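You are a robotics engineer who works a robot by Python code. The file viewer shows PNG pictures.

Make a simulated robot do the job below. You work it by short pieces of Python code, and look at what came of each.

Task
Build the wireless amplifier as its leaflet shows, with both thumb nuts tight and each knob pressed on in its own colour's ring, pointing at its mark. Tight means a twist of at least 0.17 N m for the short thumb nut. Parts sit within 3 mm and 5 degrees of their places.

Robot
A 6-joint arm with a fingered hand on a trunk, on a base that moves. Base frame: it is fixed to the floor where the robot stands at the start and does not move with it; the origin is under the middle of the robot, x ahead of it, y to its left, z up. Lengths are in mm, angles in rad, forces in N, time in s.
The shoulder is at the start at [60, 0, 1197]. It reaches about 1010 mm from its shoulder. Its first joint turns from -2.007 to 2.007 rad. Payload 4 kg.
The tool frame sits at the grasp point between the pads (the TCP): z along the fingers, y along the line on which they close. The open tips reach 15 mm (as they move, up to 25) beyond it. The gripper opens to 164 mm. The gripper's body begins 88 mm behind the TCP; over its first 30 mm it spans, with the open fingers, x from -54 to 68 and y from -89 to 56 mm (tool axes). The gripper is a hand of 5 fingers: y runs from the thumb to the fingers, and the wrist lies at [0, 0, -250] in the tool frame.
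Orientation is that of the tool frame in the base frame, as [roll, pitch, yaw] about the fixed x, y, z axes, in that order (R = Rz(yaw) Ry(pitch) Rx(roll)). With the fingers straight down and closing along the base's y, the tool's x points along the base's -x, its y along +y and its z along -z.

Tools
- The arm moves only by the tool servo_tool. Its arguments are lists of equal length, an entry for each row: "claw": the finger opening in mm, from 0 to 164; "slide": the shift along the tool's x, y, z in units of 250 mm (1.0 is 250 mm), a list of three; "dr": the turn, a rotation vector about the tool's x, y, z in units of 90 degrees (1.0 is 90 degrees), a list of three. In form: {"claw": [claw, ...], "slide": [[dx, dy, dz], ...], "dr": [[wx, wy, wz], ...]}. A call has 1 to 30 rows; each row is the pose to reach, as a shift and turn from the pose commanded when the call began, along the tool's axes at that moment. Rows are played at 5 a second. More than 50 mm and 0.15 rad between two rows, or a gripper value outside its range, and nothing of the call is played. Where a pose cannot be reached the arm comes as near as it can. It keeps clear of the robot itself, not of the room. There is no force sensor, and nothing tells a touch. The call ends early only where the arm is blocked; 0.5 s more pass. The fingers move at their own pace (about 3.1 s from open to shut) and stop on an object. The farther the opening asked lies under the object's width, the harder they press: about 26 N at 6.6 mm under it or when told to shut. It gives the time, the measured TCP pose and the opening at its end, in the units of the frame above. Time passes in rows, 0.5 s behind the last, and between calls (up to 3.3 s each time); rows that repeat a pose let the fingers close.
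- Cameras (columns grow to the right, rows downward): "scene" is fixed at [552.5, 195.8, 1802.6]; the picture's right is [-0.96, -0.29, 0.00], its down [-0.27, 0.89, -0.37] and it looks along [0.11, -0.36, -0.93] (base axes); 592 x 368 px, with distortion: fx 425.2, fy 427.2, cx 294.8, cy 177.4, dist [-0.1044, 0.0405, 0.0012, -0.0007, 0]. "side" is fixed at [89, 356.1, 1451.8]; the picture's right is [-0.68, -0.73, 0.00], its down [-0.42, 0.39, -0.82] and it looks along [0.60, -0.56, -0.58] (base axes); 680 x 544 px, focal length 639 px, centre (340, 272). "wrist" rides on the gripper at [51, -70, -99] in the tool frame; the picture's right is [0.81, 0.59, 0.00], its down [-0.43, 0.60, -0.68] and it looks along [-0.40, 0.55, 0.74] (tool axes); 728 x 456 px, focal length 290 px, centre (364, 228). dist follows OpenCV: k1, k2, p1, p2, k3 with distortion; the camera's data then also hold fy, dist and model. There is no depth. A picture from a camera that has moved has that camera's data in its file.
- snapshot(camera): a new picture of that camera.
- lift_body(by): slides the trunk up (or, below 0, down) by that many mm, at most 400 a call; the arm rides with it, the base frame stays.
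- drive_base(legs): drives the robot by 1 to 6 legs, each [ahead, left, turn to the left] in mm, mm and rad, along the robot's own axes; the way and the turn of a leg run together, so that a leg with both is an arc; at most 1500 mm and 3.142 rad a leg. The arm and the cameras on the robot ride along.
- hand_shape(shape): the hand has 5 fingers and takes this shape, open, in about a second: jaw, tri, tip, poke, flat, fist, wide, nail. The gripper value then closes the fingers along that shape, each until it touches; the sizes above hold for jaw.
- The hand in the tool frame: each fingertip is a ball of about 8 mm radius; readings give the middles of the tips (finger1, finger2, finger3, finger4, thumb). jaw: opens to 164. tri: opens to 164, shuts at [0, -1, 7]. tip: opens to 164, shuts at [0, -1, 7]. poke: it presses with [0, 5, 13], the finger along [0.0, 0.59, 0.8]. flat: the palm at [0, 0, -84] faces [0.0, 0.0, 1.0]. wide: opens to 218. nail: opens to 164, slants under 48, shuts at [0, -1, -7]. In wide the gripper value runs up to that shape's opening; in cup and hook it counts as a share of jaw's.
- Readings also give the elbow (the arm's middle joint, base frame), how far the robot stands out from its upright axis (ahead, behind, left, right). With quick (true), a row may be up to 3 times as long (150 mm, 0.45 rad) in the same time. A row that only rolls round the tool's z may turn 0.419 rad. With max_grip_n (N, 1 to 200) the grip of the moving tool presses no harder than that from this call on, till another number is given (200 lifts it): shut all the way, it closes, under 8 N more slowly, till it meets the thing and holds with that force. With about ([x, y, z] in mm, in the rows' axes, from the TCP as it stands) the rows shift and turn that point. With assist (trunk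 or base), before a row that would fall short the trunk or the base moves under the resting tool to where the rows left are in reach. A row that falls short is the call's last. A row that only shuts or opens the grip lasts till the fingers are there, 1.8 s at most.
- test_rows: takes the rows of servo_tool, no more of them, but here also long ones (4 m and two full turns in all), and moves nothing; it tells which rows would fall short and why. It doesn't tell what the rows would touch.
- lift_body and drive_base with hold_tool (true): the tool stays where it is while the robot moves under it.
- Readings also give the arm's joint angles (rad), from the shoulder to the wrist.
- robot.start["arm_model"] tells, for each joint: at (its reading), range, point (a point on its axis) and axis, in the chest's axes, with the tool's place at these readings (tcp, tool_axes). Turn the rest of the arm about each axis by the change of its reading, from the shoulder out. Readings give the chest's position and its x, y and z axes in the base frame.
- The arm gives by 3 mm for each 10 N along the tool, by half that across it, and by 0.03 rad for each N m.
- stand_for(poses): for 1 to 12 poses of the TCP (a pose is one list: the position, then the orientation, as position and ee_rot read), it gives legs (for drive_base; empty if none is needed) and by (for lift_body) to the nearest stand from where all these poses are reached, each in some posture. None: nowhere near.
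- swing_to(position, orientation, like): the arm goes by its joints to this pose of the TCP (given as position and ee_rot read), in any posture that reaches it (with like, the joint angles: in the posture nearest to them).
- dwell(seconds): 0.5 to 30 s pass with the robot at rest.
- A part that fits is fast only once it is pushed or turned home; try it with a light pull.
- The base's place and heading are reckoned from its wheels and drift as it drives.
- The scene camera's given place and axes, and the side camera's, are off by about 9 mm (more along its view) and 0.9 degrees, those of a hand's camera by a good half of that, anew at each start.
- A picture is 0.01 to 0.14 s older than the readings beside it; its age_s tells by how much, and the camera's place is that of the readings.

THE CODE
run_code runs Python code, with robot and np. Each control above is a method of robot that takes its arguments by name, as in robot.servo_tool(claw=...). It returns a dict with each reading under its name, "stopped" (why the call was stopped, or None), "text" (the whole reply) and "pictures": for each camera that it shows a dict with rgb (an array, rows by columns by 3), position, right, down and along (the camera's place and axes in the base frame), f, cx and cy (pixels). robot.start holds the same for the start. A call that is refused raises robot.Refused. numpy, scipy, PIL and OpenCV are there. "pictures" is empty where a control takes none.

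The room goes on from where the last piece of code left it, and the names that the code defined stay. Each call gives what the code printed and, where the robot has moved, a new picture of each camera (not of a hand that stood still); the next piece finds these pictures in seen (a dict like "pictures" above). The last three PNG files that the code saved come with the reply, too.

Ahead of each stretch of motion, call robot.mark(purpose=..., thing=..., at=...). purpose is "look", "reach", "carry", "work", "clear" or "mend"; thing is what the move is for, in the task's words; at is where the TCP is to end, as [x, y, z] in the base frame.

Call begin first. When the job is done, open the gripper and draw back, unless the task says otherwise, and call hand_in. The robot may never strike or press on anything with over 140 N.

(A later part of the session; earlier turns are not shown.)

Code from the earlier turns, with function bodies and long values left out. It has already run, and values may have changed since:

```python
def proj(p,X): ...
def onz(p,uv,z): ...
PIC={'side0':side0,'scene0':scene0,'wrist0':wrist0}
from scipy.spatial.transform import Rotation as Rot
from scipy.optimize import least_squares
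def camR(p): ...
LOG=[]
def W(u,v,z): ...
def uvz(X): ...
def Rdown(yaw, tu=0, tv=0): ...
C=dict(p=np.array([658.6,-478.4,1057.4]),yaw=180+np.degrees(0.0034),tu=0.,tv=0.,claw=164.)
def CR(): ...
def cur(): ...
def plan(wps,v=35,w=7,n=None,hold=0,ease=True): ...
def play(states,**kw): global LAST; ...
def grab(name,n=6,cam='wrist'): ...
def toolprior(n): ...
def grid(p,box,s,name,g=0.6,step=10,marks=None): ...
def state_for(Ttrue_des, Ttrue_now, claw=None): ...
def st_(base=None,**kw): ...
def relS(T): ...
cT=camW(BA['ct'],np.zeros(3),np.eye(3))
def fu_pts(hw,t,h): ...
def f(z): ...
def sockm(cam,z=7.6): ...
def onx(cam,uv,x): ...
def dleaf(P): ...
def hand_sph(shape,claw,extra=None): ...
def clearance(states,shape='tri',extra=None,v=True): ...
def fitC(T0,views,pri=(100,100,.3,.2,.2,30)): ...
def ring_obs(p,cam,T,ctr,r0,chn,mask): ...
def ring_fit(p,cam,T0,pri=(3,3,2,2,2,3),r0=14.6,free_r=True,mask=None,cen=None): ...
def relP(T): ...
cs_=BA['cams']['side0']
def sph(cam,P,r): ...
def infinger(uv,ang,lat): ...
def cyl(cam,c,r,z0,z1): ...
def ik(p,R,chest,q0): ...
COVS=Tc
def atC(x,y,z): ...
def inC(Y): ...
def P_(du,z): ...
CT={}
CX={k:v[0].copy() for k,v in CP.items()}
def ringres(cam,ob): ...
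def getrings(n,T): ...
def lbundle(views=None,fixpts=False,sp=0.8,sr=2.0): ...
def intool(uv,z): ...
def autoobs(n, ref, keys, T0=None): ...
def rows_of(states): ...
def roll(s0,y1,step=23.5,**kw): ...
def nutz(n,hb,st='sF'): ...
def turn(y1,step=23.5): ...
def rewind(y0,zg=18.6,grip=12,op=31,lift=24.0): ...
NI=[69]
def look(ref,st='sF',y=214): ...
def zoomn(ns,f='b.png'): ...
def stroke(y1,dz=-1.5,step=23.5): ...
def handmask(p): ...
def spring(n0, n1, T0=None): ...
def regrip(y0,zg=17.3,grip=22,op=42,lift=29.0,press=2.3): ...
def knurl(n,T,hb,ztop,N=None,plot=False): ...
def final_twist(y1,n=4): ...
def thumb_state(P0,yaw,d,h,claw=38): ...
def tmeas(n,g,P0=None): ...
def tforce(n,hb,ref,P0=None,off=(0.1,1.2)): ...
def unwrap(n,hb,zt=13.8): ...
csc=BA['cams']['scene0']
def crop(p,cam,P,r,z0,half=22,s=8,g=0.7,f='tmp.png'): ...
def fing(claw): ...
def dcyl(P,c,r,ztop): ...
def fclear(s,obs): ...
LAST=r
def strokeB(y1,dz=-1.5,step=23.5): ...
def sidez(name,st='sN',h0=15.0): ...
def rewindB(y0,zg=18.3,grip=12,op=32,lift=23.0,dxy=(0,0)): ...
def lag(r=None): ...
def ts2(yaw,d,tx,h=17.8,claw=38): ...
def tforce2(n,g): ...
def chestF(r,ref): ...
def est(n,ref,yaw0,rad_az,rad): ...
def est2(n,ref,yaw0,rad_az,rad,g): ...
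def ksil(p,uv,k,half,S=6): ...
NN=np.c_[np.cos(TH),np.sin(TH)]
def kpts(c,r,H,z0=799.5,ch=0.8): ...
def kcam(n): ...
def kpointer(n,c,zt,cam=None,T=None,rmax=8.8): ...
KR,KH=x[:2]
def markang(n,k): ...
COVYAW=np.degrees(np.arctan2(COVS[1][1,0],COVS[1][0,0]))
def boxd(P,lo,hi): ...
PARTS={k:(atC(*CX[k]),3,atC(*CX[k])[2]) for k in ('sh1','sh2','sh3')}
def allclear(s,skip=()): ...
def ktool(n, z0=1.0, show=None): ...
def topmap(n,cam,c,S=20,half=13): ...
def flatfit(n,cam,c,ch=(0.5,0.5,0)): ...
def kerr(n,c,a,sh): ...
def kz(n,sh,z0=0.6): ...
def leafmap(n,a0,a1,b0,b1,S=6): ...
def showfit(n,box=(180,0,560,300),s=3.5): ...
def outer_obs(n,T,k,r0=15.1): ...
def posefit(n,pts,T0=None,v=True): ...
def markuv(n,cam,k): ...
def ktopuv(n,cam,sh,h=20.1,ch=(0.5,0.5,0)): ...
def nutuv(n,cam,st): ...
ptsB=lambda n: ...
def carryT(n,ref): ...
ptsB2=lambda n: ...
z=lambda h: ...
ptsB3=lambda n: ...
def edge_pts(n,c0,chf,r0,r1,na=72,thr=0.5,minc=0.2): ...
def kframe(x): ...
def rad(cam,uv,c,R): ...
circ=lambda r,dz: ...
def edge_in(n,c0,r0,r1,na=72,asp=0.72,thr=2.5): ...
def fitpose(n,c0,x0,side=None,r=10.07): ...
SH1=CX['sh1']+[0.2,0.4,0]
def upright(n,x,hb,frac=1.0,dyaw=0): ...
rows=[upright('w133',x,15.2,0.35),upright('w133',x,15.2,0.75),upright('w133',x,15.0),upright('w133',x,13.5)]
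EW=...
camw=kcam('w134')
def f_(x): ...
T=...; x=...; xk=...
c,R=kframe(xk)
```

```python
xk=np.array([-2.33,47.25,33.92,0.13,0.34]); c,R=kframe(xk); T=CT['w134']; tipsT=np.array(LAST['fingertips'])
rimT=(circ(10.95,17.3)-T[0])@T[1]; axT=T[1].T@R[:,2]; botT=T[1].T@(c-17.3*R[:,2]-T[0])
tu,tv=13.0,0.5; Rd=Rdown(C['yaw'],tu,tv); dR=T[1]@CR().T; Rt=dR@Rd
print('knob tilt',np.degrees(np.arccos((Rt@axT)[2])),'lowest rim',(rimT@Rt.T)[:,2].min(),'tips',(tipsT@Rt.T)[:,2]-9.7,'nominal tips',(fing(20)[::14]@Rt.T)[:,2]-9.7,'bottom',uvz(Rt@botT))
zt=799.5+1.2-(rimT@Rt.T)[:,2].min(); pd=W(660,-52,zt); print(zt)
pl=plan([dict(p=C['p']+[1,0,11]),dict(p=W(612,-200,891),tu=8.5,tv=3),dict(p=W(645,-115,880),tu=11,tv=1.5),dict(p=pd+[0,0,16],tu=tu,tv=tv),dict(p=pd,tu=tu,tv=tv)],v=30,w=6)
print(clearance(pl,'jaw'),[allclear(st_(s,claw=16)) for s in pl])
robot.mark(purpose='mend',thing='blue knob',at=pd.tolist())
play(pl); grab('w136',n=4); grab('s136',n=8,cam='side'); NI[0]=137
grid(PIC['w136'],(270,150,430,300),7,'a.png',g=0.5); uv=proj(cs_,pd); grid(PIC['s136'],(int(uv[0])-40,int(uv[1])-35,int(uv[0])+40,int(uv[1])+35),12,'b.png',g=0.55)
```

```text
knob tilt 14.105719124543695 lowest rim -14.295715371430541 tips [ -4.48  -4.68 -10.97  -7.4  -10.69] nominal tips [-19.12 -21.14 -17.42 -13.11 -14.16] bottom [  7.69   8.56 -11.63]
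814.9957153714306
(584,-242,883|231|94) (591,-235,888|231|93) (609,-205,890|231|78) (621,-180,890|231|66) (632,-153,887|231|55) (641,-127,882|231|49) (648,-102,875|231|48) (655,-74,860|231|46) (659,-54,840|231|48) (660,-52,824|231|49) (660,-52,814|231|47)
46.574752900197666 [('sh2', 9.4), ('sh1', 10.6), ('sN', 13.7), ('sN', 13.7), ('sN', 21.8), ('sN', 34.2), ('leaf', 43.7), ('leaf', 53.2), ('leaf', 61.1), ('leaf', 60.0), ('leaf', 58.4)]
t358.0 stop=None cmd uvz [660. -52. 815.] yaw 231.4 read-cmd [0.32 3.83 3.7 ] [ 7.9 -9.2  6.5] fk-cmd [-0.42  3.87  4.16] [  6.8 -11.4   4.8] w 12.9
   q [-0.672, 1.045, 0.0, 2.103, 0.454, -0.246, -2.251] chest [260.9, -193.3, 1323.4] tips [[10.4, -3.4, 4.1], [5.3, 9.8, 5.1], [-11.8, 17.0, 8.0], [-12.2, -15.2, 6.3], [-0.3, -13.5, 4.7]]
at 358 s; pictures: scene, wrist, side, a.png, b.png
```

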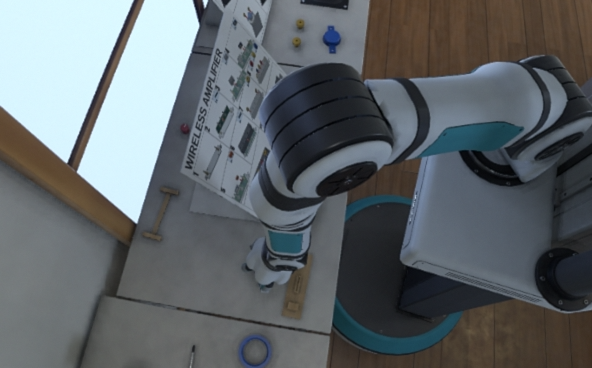

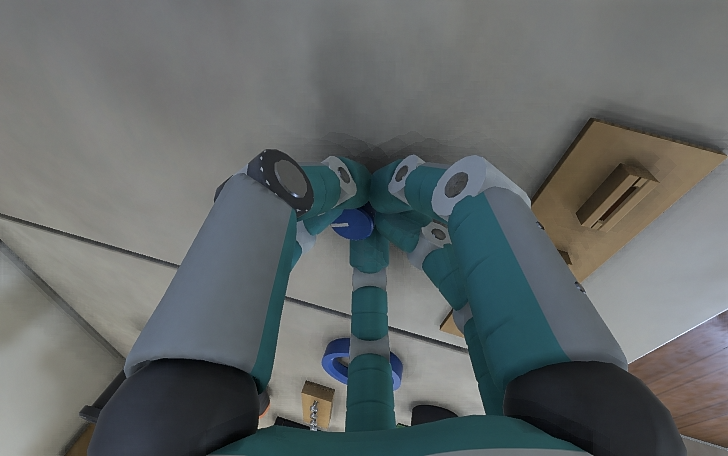

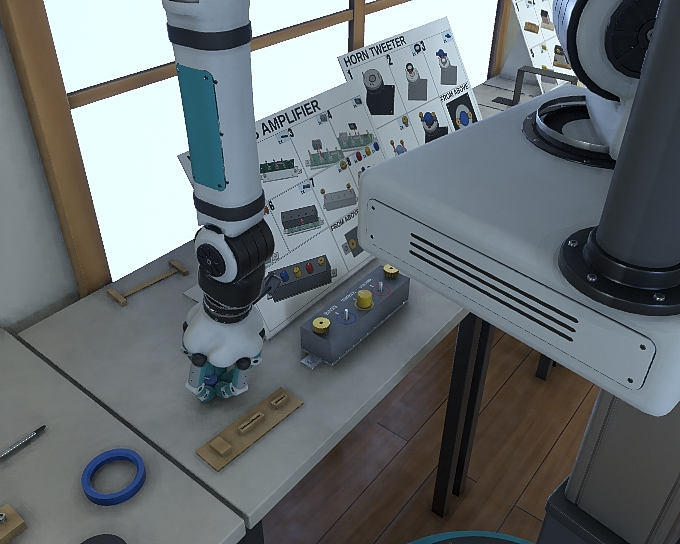

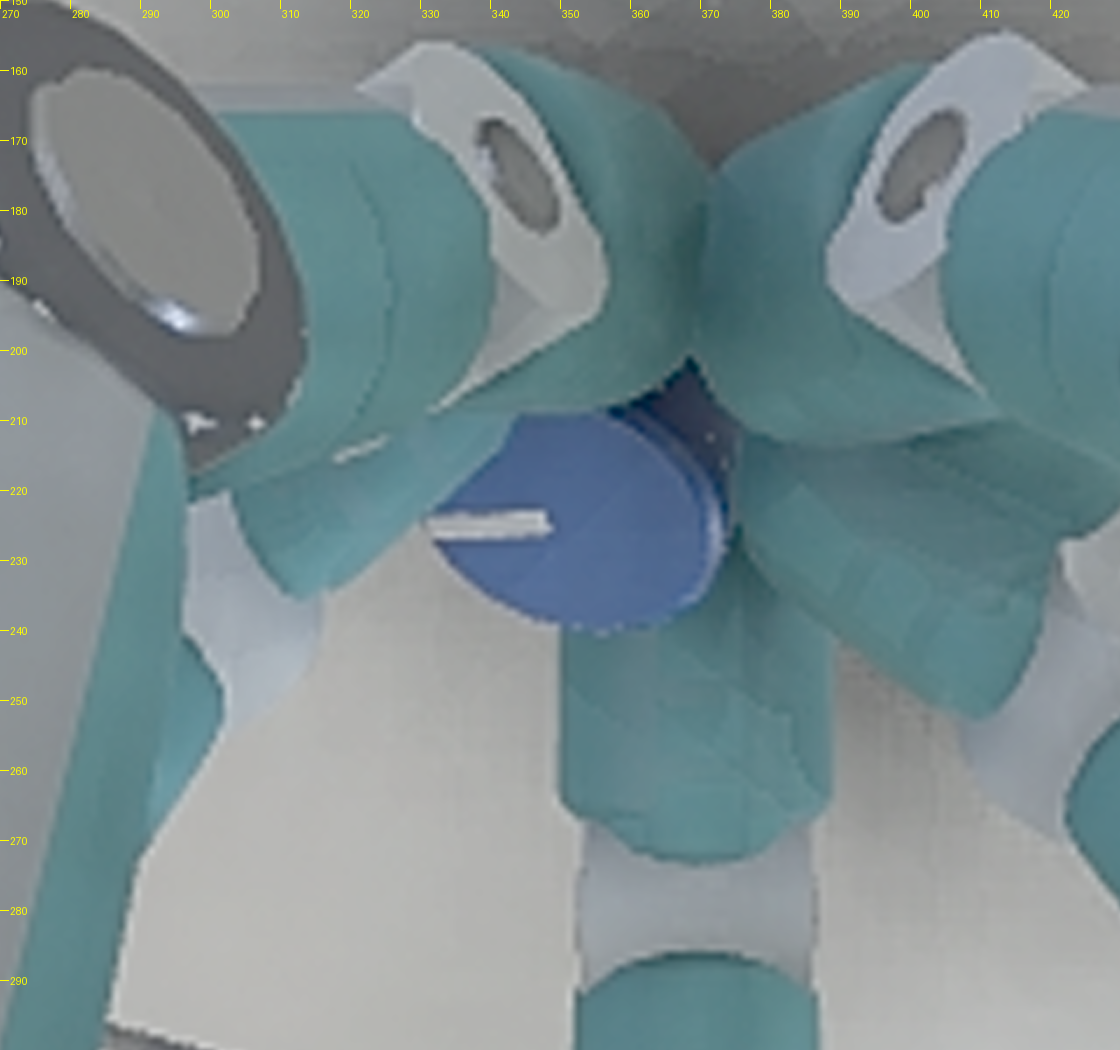

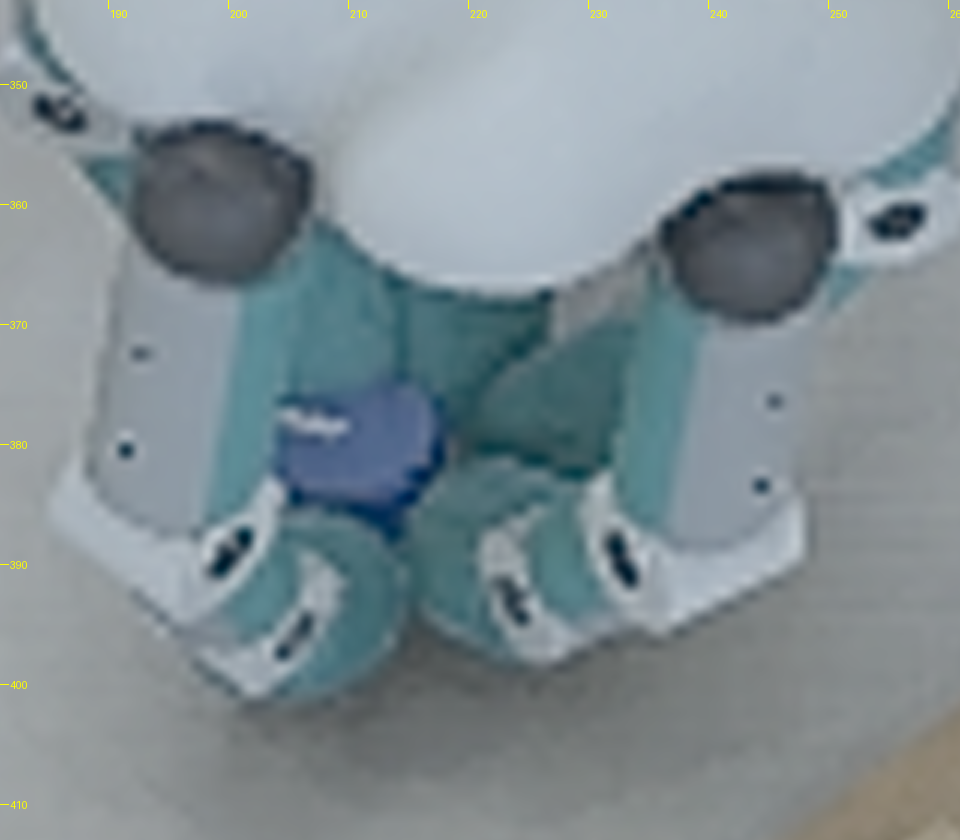

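```python
p0=C['p'].copy()
rows=[st_(p=p0+[0,0,2.5],claw=14),st_(p=p0+[0,0,4],claw=24),st_(p=p0+[0,0,5.5],claw=36),st_(p=p0+[0,0,7],claw=48)]
robot.mark(purpose='mend',thing='blue knob',at=rows[-1][:3].tolist())
play(rows,max_grip_n=8); grab('w137',n=4); grab('s137',n=8,cam='side'); NI[0]=138
grid(PIC['w137'],(270,130,430,280),7,'a.png',g=0.6); uv=proj(cs_,pd); grid(PIC['s137'],(int(uv[0])-40,int(uv[1])-35,int(uv[0])+40,int(uv[1])+35),12,'b.png',g=0.55)
```

```text
t359.3 stop=None cmd uvz [660. -52. 822.] yaw 231.4 read-cmd [-0.44  1.31  2.2 ] [ 3.8 -4.7  7.7] fk-cmd [-2.89  1.64  1.48] [ 2.4 -5.9  4.4] w 32.5
   q [-0.67, 1.03, 0.0, 2.117, 0.466, -0.239, -2.265] chest [261.1, -193.0, 1323.3] tips [[19.0, -6.7, 5.8], [10.9, 15.7, 4.4], [-16.5, 22.4, 7.1], [-20.0, -16.7, 6.1], [-0.2, -22.0, 6.2]]
at 359 s; pictures: scene, wrist, side, a.png, b.png
```

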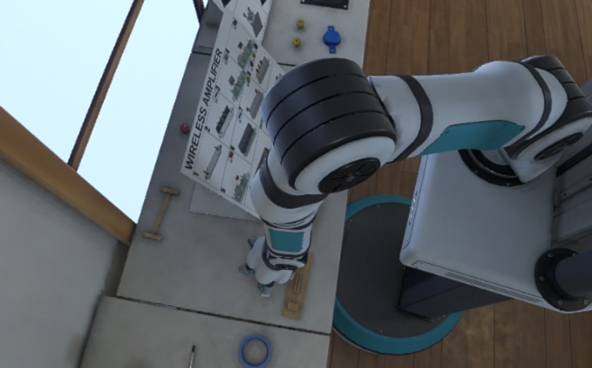

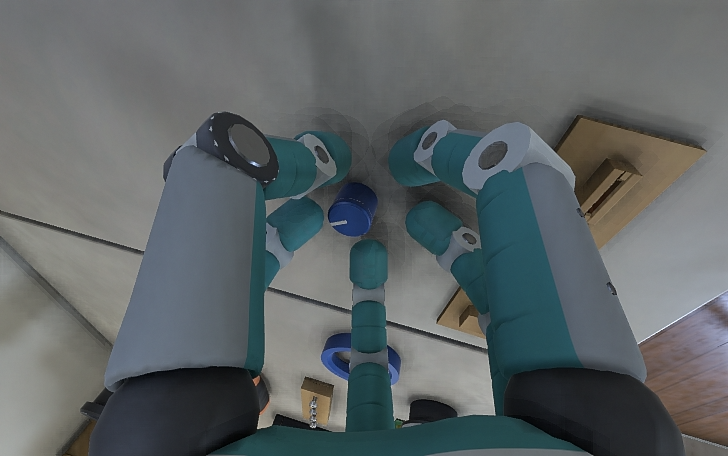

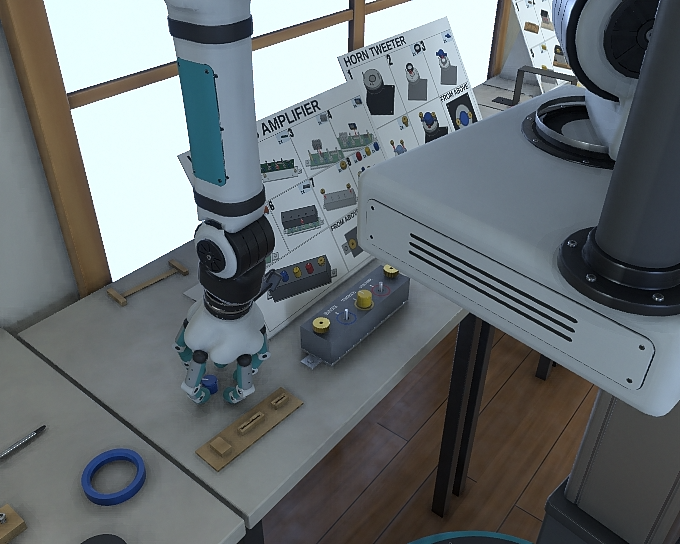

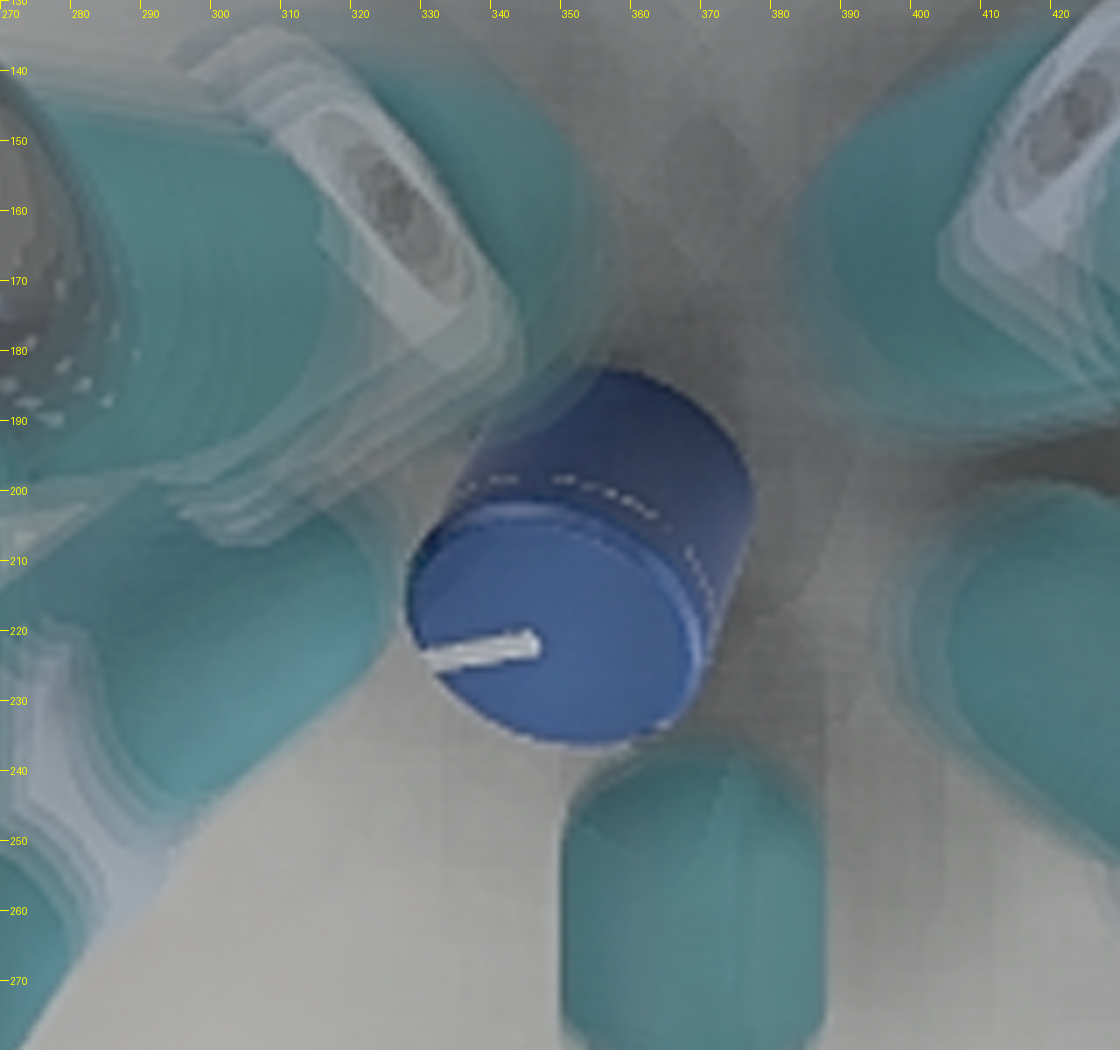

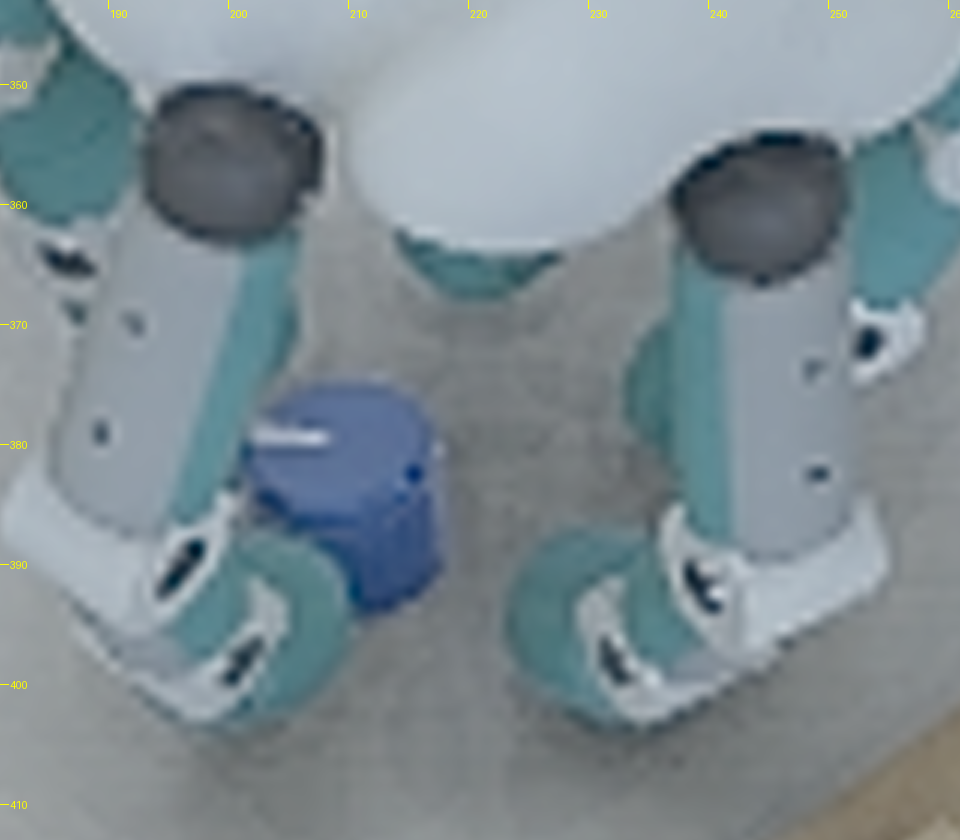

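```python
import inspect
print(cur())
grab('w138',4,'wrist')
from PIL import Image
Image.fromarray(np.clip(PIC['w138']['rgb'],0,255).astype(np.uint8)).resize((1456,912),Image.LANCZOS).save('a.png')
```

```text
[660.81  40.36 822.   231.44  13.     0.5   48.  ]
at 359 s; pictures: a.png
```

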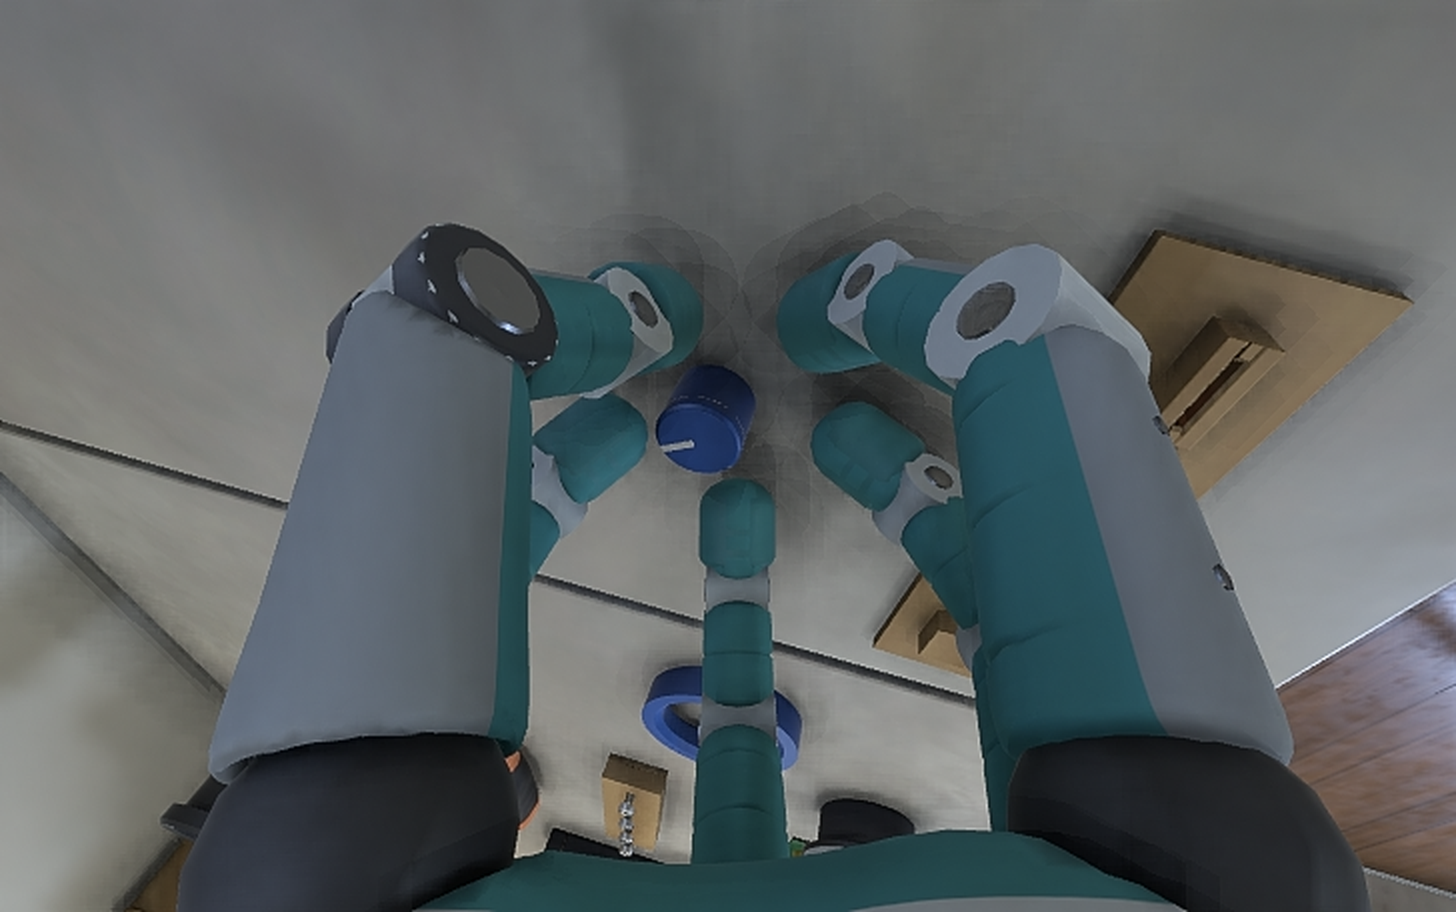

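```python
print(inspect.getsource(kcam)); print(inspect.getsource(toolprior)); print(NN.shape if hasattr(NN,'shape') else NN)
def kfit(n,uv,k,half=36,z0=799.5,H=17.2,free_z=True):
    cam=kcam(n); P=ksil(PIC[n],uv,k,half); sup=(P@NN.T).max(0)
    c0=onz(cam,np.array(uv,float),z0+H/2)
    def f(x): 
        return np.r_[(proj(cam,kpts(x[:2],KR,H,z0+x[2]))@NN.T).max(0)-sup, x[2]/(1.0 if free_z else 0.01)]
    s=least_squares(f,np.r_[c0[:2],0],loss='soft_l1',f_scale=0.5); x=s.x
    c=np.r_[x[:2],z0+x[2]+H]; a=kpointer(n,c,c[2]-0.2)
    print(n,'top centre uvz',uvz(c),'dz %.2f rms %.2f'%(x[2],np.sqrt((s.fun[:-1]**2).mean())),'pointer az %.1f / %.1f r %.2f'%a[:3],a[3].round(1))
    return c,a[0]
c,a=kfit('w138',(353,209),'b')
c2,a2=kfit('w138',(353,209),'b',free_z=False)
print(uvz(cur()[:3]), uvz(LAST['position']), LAST.keys())
grid(PIC['w138'],(310,165,400,255),8,'a.png',g=0.7,marks=proj(kcam('w138'),kpts(c,KR,17.2,c[2]-17.2))[::3])
```

```text
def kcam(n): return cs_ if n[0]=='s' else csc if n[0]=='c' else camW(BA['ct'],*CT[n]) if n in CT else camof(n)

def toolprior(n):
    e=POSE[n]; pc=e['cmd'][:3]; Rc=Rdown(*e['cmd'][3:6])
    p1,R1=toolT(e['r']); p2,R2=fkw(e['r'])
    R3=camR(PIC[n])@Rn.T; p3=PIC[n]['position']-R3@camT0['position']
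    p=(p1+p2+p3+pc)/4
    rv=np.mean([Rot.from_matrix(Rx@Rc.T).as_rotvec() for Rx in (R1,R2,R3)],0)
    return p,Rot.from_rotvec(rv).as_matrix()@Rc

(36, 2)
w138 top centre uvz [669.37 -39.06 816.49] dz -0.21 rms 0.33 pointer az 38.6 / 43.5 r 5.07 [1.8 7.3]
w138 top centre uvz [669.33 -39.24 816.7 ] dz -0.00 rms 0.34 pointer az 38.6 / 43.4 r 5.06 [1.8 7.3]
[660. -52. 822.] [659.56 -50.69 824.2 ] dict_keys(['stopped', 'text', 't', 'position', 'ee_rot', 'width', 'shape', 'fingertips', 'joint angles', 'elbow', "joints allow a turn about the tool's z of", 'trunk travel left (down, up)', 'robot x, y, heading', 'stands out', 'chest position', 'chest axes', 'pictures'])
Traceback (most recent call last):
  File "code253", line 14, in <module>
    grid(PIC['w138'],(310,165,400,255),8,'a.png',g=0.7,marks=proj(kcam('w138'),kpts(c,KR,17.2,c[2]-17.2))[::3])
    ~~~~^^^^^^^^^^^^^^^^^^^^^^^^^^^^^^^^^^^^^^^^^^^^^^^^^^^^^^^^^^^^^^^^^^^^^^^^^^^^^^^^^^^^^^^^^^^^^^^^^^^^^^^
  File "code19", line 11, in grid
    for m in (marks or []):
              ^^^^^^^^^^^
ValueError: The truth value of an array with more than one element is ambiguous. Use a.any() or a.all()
at 359 s; pictures: none, as the robot has not moved
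```

```python
print(np.array(LAST['fingertips']))
KB=c.copy(); KBa=a
Yg=258.0
R=Rdown(Yg,0,0)
tgt=KB-R@np.array([-0.2,1.3,0]); tgt=tgt-(W(-0.4,1.2,0)-W(0,0,0)); tgt[2]=821.5
print(uvz(tgt))
mid=(cur()[:3]*0.35+tgt*0.65); mid[2]=826
st=plan([dict(p=mid,tu=6.5,tv=0.2,yaw=237),dict(p=tgt,tu=0,tv=0,yaw=Yg,claw=44)],v=8,w=6.5)
for s in st:
    Rr=Rdown(*s[3:6]); tips=np.array(LAST['fingertips'])@Rr.T+s[:3]+ (W(-0.4,1.2,0)-W(0,0,0))
    print(uvz(s[:3]).round(1),s[3:].round(1),'gap',(np.linalg.norm(tips[:,:2]-KB[:2],axis=1)-8-KR).round(1),'low',(tips[:,2].min()-8).round(1))
print(robot.test_rows(**rows_of(st))['text'][:400])
```

```text
[[ 19.   -6.7   5.8]
 [ 10.9  15.7   4.4]
 [-16.5  22.4   7.1]
 [-20.  -16.7   6.1]
 [ -0.2 -22.    6.2]]
[670.92 -40.89 821.5 ]
[662.  -49.9 823.3] [232.6  11.2   0.4  48. ] gap [12.7  7.1  1.7  1.4  7.7] low 807.4
[665.7 -46.2 825.5] [235.1   8.    0.3  48. ] gap [7.9 3.5 4.  3.6 5.5] low 809.9
[668.1 -43.7 826. ] [239.7   5.    0.1  47.9] gap [4.8 1.5 5.9 5.4 4.5] low 810.3
[669.6 -42.2 825.6] [245.    2.5   0.1  47.1] gap [3.1 0.3 7.  6.7 4.3] low 810.1
[670.6 -41.2 824.3] [251.1   0.7   0.   45.8] gap [ 2.1 -0.5  7.6  7.6  4.3] low 809.1
[670.9 -40.9 822.6] [255.6   0.1   0.   44.6] gap [ 1.9 -0.7  7.7  7.8  4.4] low 807.5
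[670.9 -40.9 821.5] [258.   0.  -0.  44.] gap [ 1.9 -0.7  7.7  7.8  4.4] low 806.4
would fall short: row 4, 5, 6, 7 (row 4: joint 6 at its end (1 is at the shoulder); short by 5.0 mm and 0.105 rad; another posture of the arm reaches the last pose; with assist the robot looks for a place from which the rows are in reach)
fingertips at the last pose, as now bent (base frame): [[671.0, 27.0, 817.0], [643.0, 44.0, 816.0], [647.0, 79.0, 817.0], [686.0, 80.0, 817.0], [697.0, 49.0, 817
at 359 s; pictures: scene, wrist, side
```

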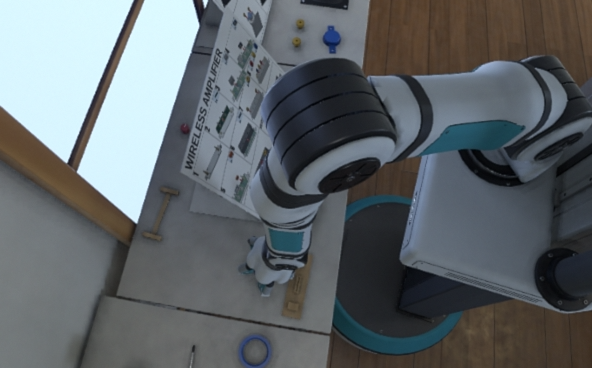

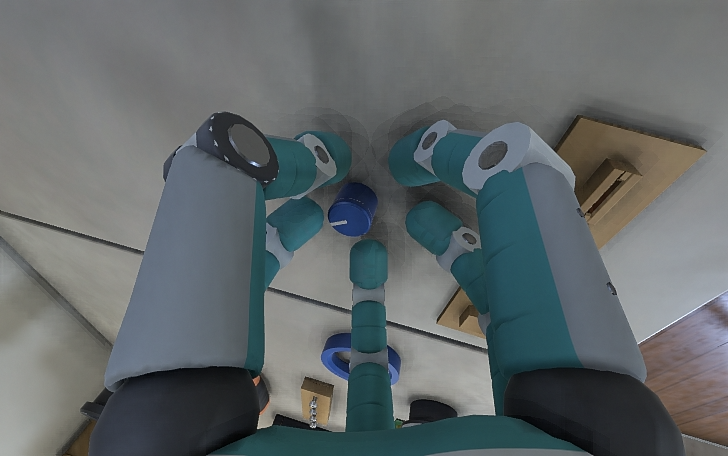

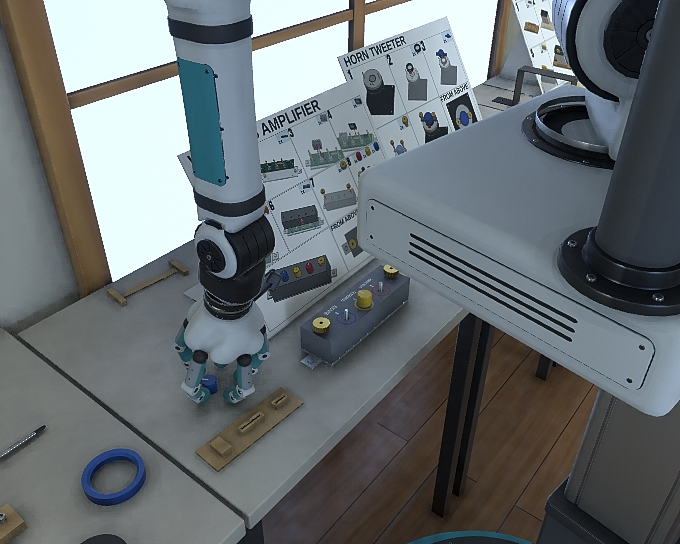

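```python
print(LAST['joint angles'], LAST["joints allow a turn about the tool's z of"])
for j in robot.start['arm_model']['joints'] if isinstance(robot.start['arm_model'],dict) and 'joints' in robot.start['arm_model'] else []: print(j['range'])
for Y in (186,200,230,240,245,250,258):
    s=st_(p=tgt,yaw=Y,tu=0,tv=0)
    sts=plan([dict(p=tgt,tu=0,tv=0,yaw=Y)],v=8,w=6.5)
    print(Y,robot.test_rows(**rows_of(sts))['text'][:160].replace('\n',' | '))
```

```text
[-0.67, 1.03, 0.0, 2.117, 0.466, -0.239, -2.265] [5.236, -0.698]
186 would fall short: row 7, 8, 9, 10 (row 7: joint 6 at its end (1 is at the shoulder); short by 3.0 mm and 0.052 rad; another posture of the arm reaches the last 
200 would fall short: row 6, 7, 8 (row 6: joint 6 at its end (1 is at the shoulder); short by 5.0 mm and 0.105 rad; another posture of the arm reaches the last pose
230 would fall short: row 4, 5 (row 4: joint 6 at its end (1 is at the shoulder); short by 6.0 mm and 0.07 rad; another posture of the arm reaches the last pose; wi
240 would fall short: row 4, 5 (row 4: joint 6 at its end (1 is at the shoulder); short by 6.0 mm and 0.087 rad; another posture of the arm reaches the last pose; w
245 would fall short: row 4, 5 (row 4: joint 6 at its end (1 is at the shoulder); short by 6.0 mm and 0.105 rad; another posture of the arm reaches the last pose; w
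250 would fall short: row 4, 5, 6 (row 4: joint 6 at its end (1 is at the shoulder); short by 4.0 mm and 0.087 rad; another posture of the arm reaches the last pose
258 would fall short: row 5, 6, 7 (row 5: joint 6 at its end (1 is at the shoulder); short by 5.0 mm and 0.105 rad; another posture of the arm reaches the last pose
at 359 s; pictures: scene, wrist, side
```

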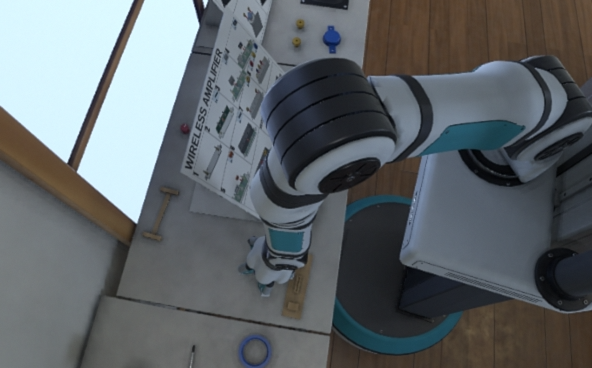

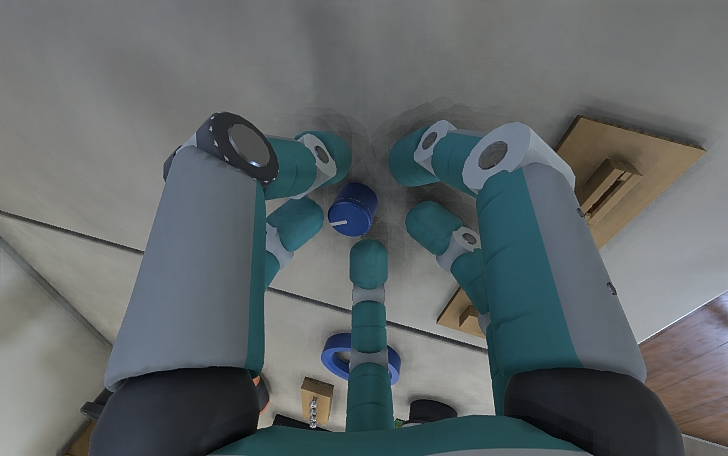

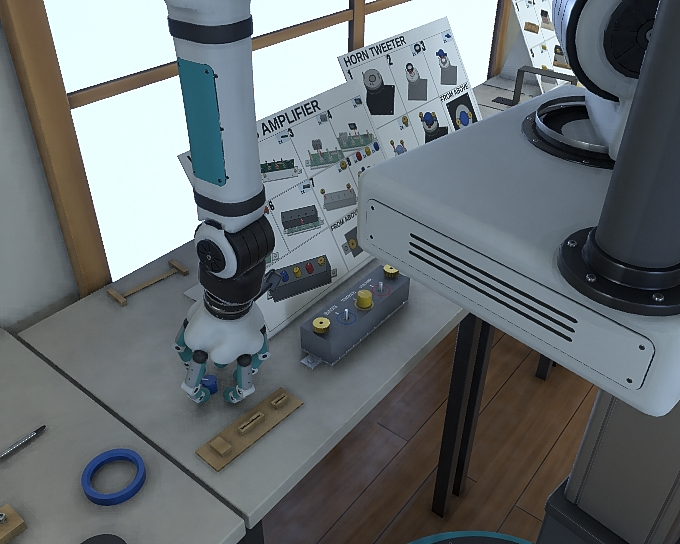

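```python
q=LAST['joint angles']; ch=np.array(LAST['chest position']); print(ch)
q0=[q[0],q[1],q[3],q[4],q[5],q[6]]
for tu,tv in ((13,0.5),(10,0.5),(6,0.3),(3,0.1),(0,0),(10,5),(6,3.5),(3,1.7),(1,0.6)):
    p=cur()[:3]+(tgt-cur()[:3])*(1-tu/13)
    x=ik(p,Rdown(231.4,tu,tv),ch,q0); print(tu,tv,np.round(x,3))
for t,qq in LOG[-14:]:
    print(uvz(t[:3]).round(1),t[3:].round(1),qq['joint angles'],qq['chest position'])
```

```text
[ 261.1 -193.  1323.3]
13 0.5 [-0.66  1.03  2.11  0.48 -0.23 -2.28]
10 0.5 [-0.65  1.03  2.07  0.56 -0.14 -2.38]
6 0.3 [-0.63  1.03  2.02  1.36 -0.04 -3.2 ]
3 0.1 [-0.62  1.04  1.98 -0.28  0.08 -1.57]
0 0 [-0.61  1.05  1.93  0.01  0.16 -1.86]
10 5 [-0.6   1.03  2.09 -0.01 -0.18 -1.85]
6 3.5 [-0.6   1.03  2.04 -0.19 -0.05 -1.68]
3 1.7 [-0.6   1.04  1.99  0.08  0.06 -1.94]
1 0.6 [-0.61  1.05  1.95  0.03  0.12 -1.88]
[ 588.1 -282.3  859.7] [26.8  0.   0.   8. ] [0.01, 0.873, 0.0, 2.36, -0.031, -0.098, 1.124] [261.1, -195.4, 1322.7]
[ 588.1 -282.3  880.2] [26.8  0.   0.  33. ] [0.01, 0.815, 0.0, 2.389, -0.049, -0.073, 1.141] [262.0, -194.6, 1323.7]
[ 520.4 -219.2  850. ] [26.8  0.   0.  28. ] [-0.22, 0.944, 0.0, 2.496, -0.005, -0.307, 1.328] [262.3, -194.1, 1323.7]
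[ 520.8 -218.9  818. ] [26.8  0.   0.   8. ] [-0.22, 1.059, 0.0, 2.424, -0.005, -0.353, 1.328] [262.2, -194.1, 1323.7]
[ 587.5 -240.4  883.2] [232.   0.   0.   8.] [-0.127, 0.806, 0.0, 2.4, -0.052, -0.07, -2.297] [262.3, -194.3, 1323.7]
[ 586.9 -238.8  873.2] [230.6   0.    0.    8. ] [-0.136, 0.838, 0.0, 2.386, -0.03, -0.087, -2.292] [262.2, -194.3, 1323.7]
[ 587.  -239.3  854.7] [230.6   0.    0.    8. ] [-0.134, 0.876, 0.0, 2.363, -0.021, -0.103, -2.302] [261.6, -193.8, 1324.2]
[ 587.  -239.3  862.7] [234.9   0.    0.    8. ] [-0.136, 0.871, 0.0, 2.368, 0.01, -0.101, -2.403] [261.5, -193.3, 1322.8]
[ 587.  -239.3  863.5] [242.9   0.    0.    8. ] [-0.134, 0.871, 0.0, 2.372, 0.0, -0.108, -2.529] [261.5, -193.5, 1322.8]
[ 587.  -239.3  871.7] [231.5   0.    0.    8. ] [-0.138, 0.852, 0.0, 2.384, 0.014, -0.105, -2.344] [262.8, -195.7, 1323.8]
[ 587.  -239.3  875.7] [231.5   0.    0.    8. ] [-0.138, 0.829, 0.0, 2.396, 0.019, -0.094, -2.351] [262.0, -194.1, 1322.1]
[ 584.1 -242.4  873.7] [231.4   7.    3.8   8. ] [-0.061, 0.85, 0.0, 2.463, -0.253, -0.307, -2.161] [262.2, -194.3, 1322.1]
[660. -52. 815.] [231.4  13.    0.5   8. ] [-0.672, 1.045, 0.0, 2.103, 0.454, -0.246, -2.251] [260.9, -193.3, 1323.4]
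[660. -52. 822.] [231.4  13.    0.5  48. ] [-0.67, 1.03, 0.0, 2.117, 0.466, -0.239, -2.265] [261.1, -193.0, 1323.3]
at 359 s; pictures: none, as the robot has not moved
```

```python
p0=cur()[:3]
m1=p0*0.65+tgt*0.35; m1[2]=824.5
m2=p0*0.25+tgt*0.75; m2[2]=825
st=plan([dict(p=m1,tu=10,tv=5.0,yaw=234),dict(p=m2,tu=5,tv=2.52,yaw=243),dict(p=tgt,tu=0,tv=0,yaw=Yg,claw=42)],v=8,w=6.5)
ang=np.radians([-18,54,126,198,270])
for s in st:
    Rr=Rdown(*s[3:6]); rr=s[6]/2+8; tips=np.c_[rr*np.cos(ang),rr*np.sin(ang),np.full(5,7)]@Rr.T+s[:3]+(W(-0.4,1.2,0)-W(0,0,0))
    print(uvz(s[:3]).round(1),s[3:].round(1),'gap',(np.linalg.norm(tips[:,:2]-KB[:2],axis=1)-8-KR).round(1),'low',(tips[:,2].min()-8).round(1),np.round(ik(s[:3],Rr,ch,[-0.6,1.03,2.0,0,0.0,-1.9]),2))
t=robot.test_rows(**rows_of(st))['text']; print(t[:300])
if 'fall short' not in t or 'none' in t[:40].lower():
    robot.mark(purpose='mend',thing='blue knob',at=[float(x) for x in tgt])
    play(st)
    grab('w139',4,'wrist'); 
    uv=proj(kcam('w139'),KB-[0,0,8]); print(uv)
    c,a=kfit('w139',uv,'b')
    grid(PIC['w139'],(320,155,420,255),8,'a.png',g=0.7,marks=list(proj(kcam('w139'),kpts(c,KR,17.2,c[2]-17.2))[::3]))
```

```text
[661.3 -50.7 823. ] [232.   12.1   2.5  48. ] gap [25.  19.2  5.5  2.4 17.5] low 801.8 [-0.64  1.03  2.11  0.3  -0.21 -2.14]
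[663.5 -48.4 824.4] [233.7  10.3   4.9  48. ] gap [21.7 17.4  7.2  4.9 15.9] low 804.3 [-0.6   1.02  2.1   0.01 -0.18 -1.91]
[666.2 -45.7 824.9] [237.7   7.6   4.1  48. ] gap [18.5 15.5  9.1  8.  14.7] low 805.9 [-0.6   1.02  2.06 -0.07 -0.09 -1.9 ]
[668.1 -43.7 825. ] [242.7   5.1   2.6  48. ] gap [16.3 14.2 10.5 10.3 14.2] low 807.2 [-0.61  1.03  2.02 -0.2  -0.01 -1.85]
[669.4 -42.4 824.6] [247.7   3.1   1.6  47.2] gap [14.6 12.9 10.9 11.4 13.7] low 807.8 [-0.61  1.03  1.99  0.02  0.06 -2.16]
[670.4 -41.4 823.3] [252.7   1.4   0.7  45. ] gap [12.5 11.  10.3 11.4 12.8] low 807.5 [-0.61  1.04  1.96  0.01  0.11 -2.24]
[670.8 -41.  822.2] [256.2   0.4   0.2  43.1] gap [11.2  9.7  9.4 10.8 11.9] low 806.9 [-0.61  1.05  1.94  0.01  0.14 -2.3 ]
[670.9 -40.9 821.5] [258.  -0.  -0.  42.] gap [10.7  9.2  8.9 10.3 11.4] low 806.5 [-0.61  1.05  1.93  0.01  0.16 -2.33]
every row is in reach
fingertips at the last pose, as now bent (base frame): [[671.0, 27.0, 817.0], [643.0, 44.0, 816.0], [647.0, 79.0, 817.0], [686.0, 80.0, 817.0], [697.0, 49.0, 817.0]]
t361.6 stop=None cmd uvz [670.92 -40.89 821.5 ] yaw 258.0 read-cmd [0.34 2.3  1.9 ] [ 1.4 -8.   9.2] fk-cmd [-1.93  2.19  2.31] [ 1.6 -7.1  9. ] w 43.1
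   q [-0.618, 1.042, 0.0, 1.944, -0.009, 0.147, -2.311] chest [261.3, -193.0, 1323.3] tips [[26.6, -9.0, 6.4], [15.9, 22.9, 5.8], [-15.8, 23.0, 6.1], [-26.5, -8.9, 6.2], [0.2, -29.0, 5.8]]
[371.9  198.44]
w139 top centre uvz [668.97 -38.88 816.58] dz -0.12 rms 0.63 pointer az 39.8 / 44.4 r 4.85 [1.8 7.5]
at 362 s; pictures: scene, wrist, side, a.png
```

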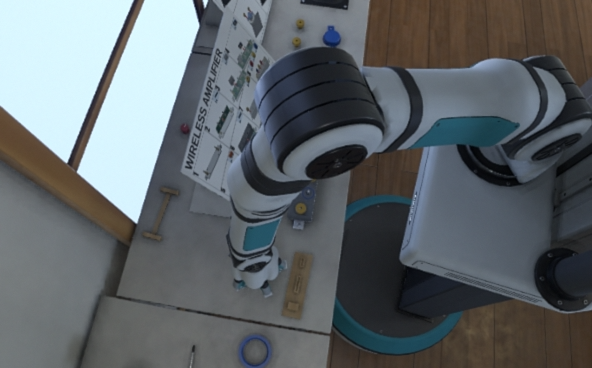

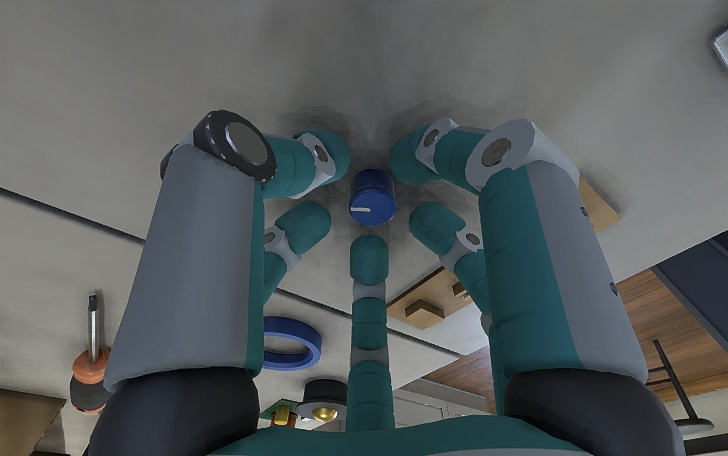

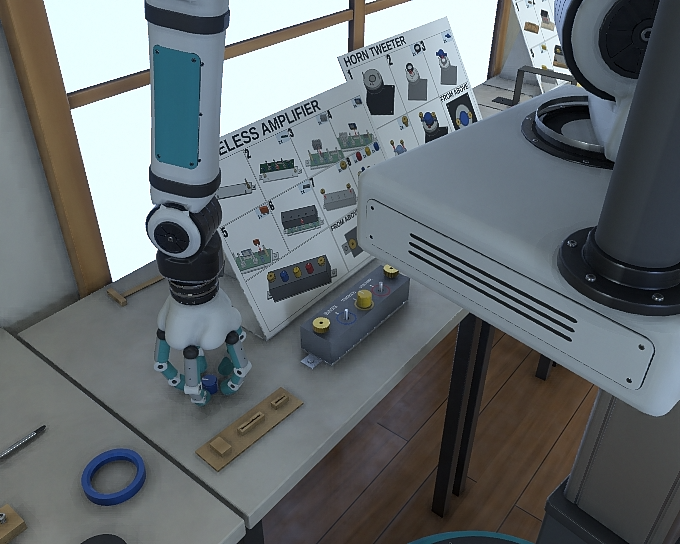

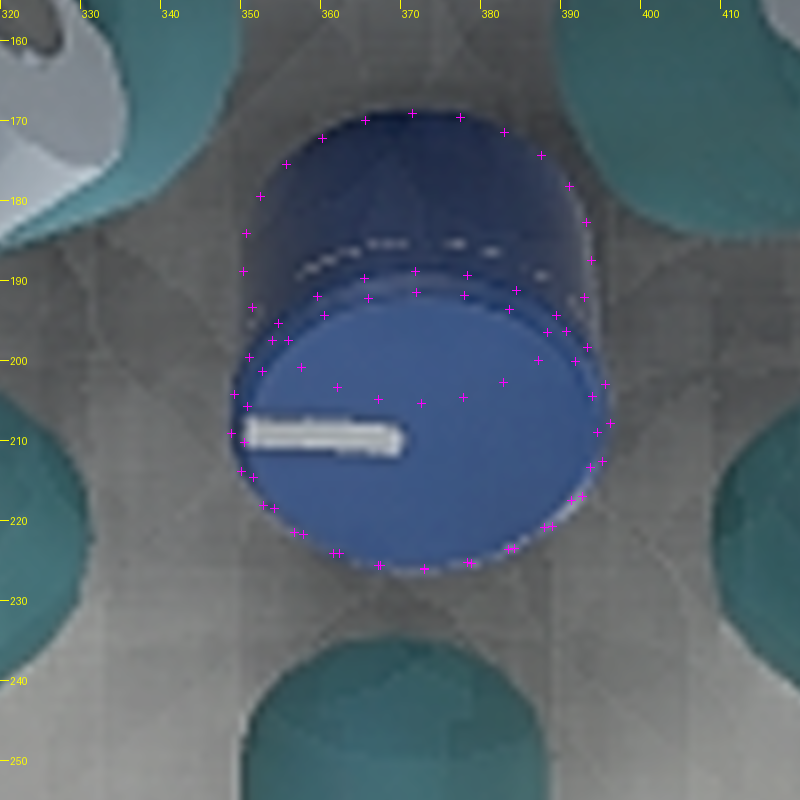

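```python
cam=kcam('w139'); Rw=camR(cam)@camR(cT).T if False else None
T=toolprior('w139'); print(uvz(T[0]), uvz(T[0]-cur()[:3]))
# knob in tool frame through the camera's own pose
Rc=np.array([cam['right'],cam['down'],cam['along']]).T; Rt=np.array([cT['right'],cT['down'],cT['along']]).T
ct=cT['position']+Rt@Rc.T@(c-cam['position']); print('knob top in tool',ct)
d=Rt@Rc.T@[np.cos(np.radians(a)),np.sin(np.radians(a)),0]; print('pointer tool angle',np.degrees(np.arctan2(d[1],d[0])), 'place yaw',COVYAW+np.degrees(np.arctan2(d[1],d[0]))+360)
print('table normal in tool',Rt@Rc.T@[0,0,-1])
```

```text
[670.55 -38.96 823.  ] [-0.37  1.94  1.5 ]
knob top in tool [0.48 1.56 6.41]
pointer tool angle -141.32354035469098 place yaw 227.4537063404726
table normal in tool [0.   0.01 1.  ]
at 362 s; pictures: none, as the robot has not moved
```

```python
g=cur()[:3]+Rdown(258,0,0)@np.array([0.6,0.25,5.5])
print(uvz(g))
robot.mark(purpose='reach',thing='blue knob',at=[float(x) for x in g])
st=[st_(p=(cur()[:3]+g)/2,claw=36),st_(p=g,claw=30),st_(p=g,claw=8),st_(p=g,claw=8)]
play(st,max_grip_n=14); lag()
grab('w140',4,'wrist'); KCUR='b'
cK,aK=ktool('w140',0.8,'b.png'); print('place yaw',COVYAW+aK+360)
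print(PARTS); print(SH1, CX['sh1'])
```

```text
[670.48 -41.37 816.  ]
t363.6 stop=None cmd uvz [670.48 -41.37 816.  ] yaw 258.0 read-cmd [0.3  2.24 1.  ] [ 2.8 -6.3  6.2] fk-cmd [-2.38  2.24  2.27] [ 3.1 -8.5  7. ] w 14.6
   q [-0.618, 1.056, 0.0, 1.939, -0.007, 0.136, -2.311] chest [261.4, -193.0, 1323.2] tips [[14.0, -5.1, 6.1], [8.7, 13.9, 6.4], [-9.7, 14.0, 6.9], [-15.0, -4.4, 6.3], [-0.6, -14.7, 6.9]]
lag [ 2. -4.  1.  2.  2.] R [14.9 16.4 17.  15.6 14.7]
w140 centre [-0.62  1.84  0.8 ] n 40 rms 0.33 pointer tool angle -142.7 / -144.2 at r 4.44 [1.7 7.6]
place yaw 226.09717678890888
{'sh1': (array([ 614.09, -154.18,  860.23]), 3, np.float64(860.2288465337741)), 'sh2': (array([ 620.74, -197.55,  860.21]), 11, np.float64(864.5827399039325)), 'sh3': (array([ 627.36, -240.98,  860.14]), 3, np.float64(860.1371691025178)), 'sF': (array([ 645.81, -282.45,  853.93]), 12.3, np.float64(857.9827399039326)), 'sN': (array([ 619.17, -108.19,  853.71]), 12.3, np.float64(857.9827399039326))}
[-12.2   44.28  15.95] [-12.4   43.88  15.95]
at 364 s; pictures: scene, wrist, side, b.png
```

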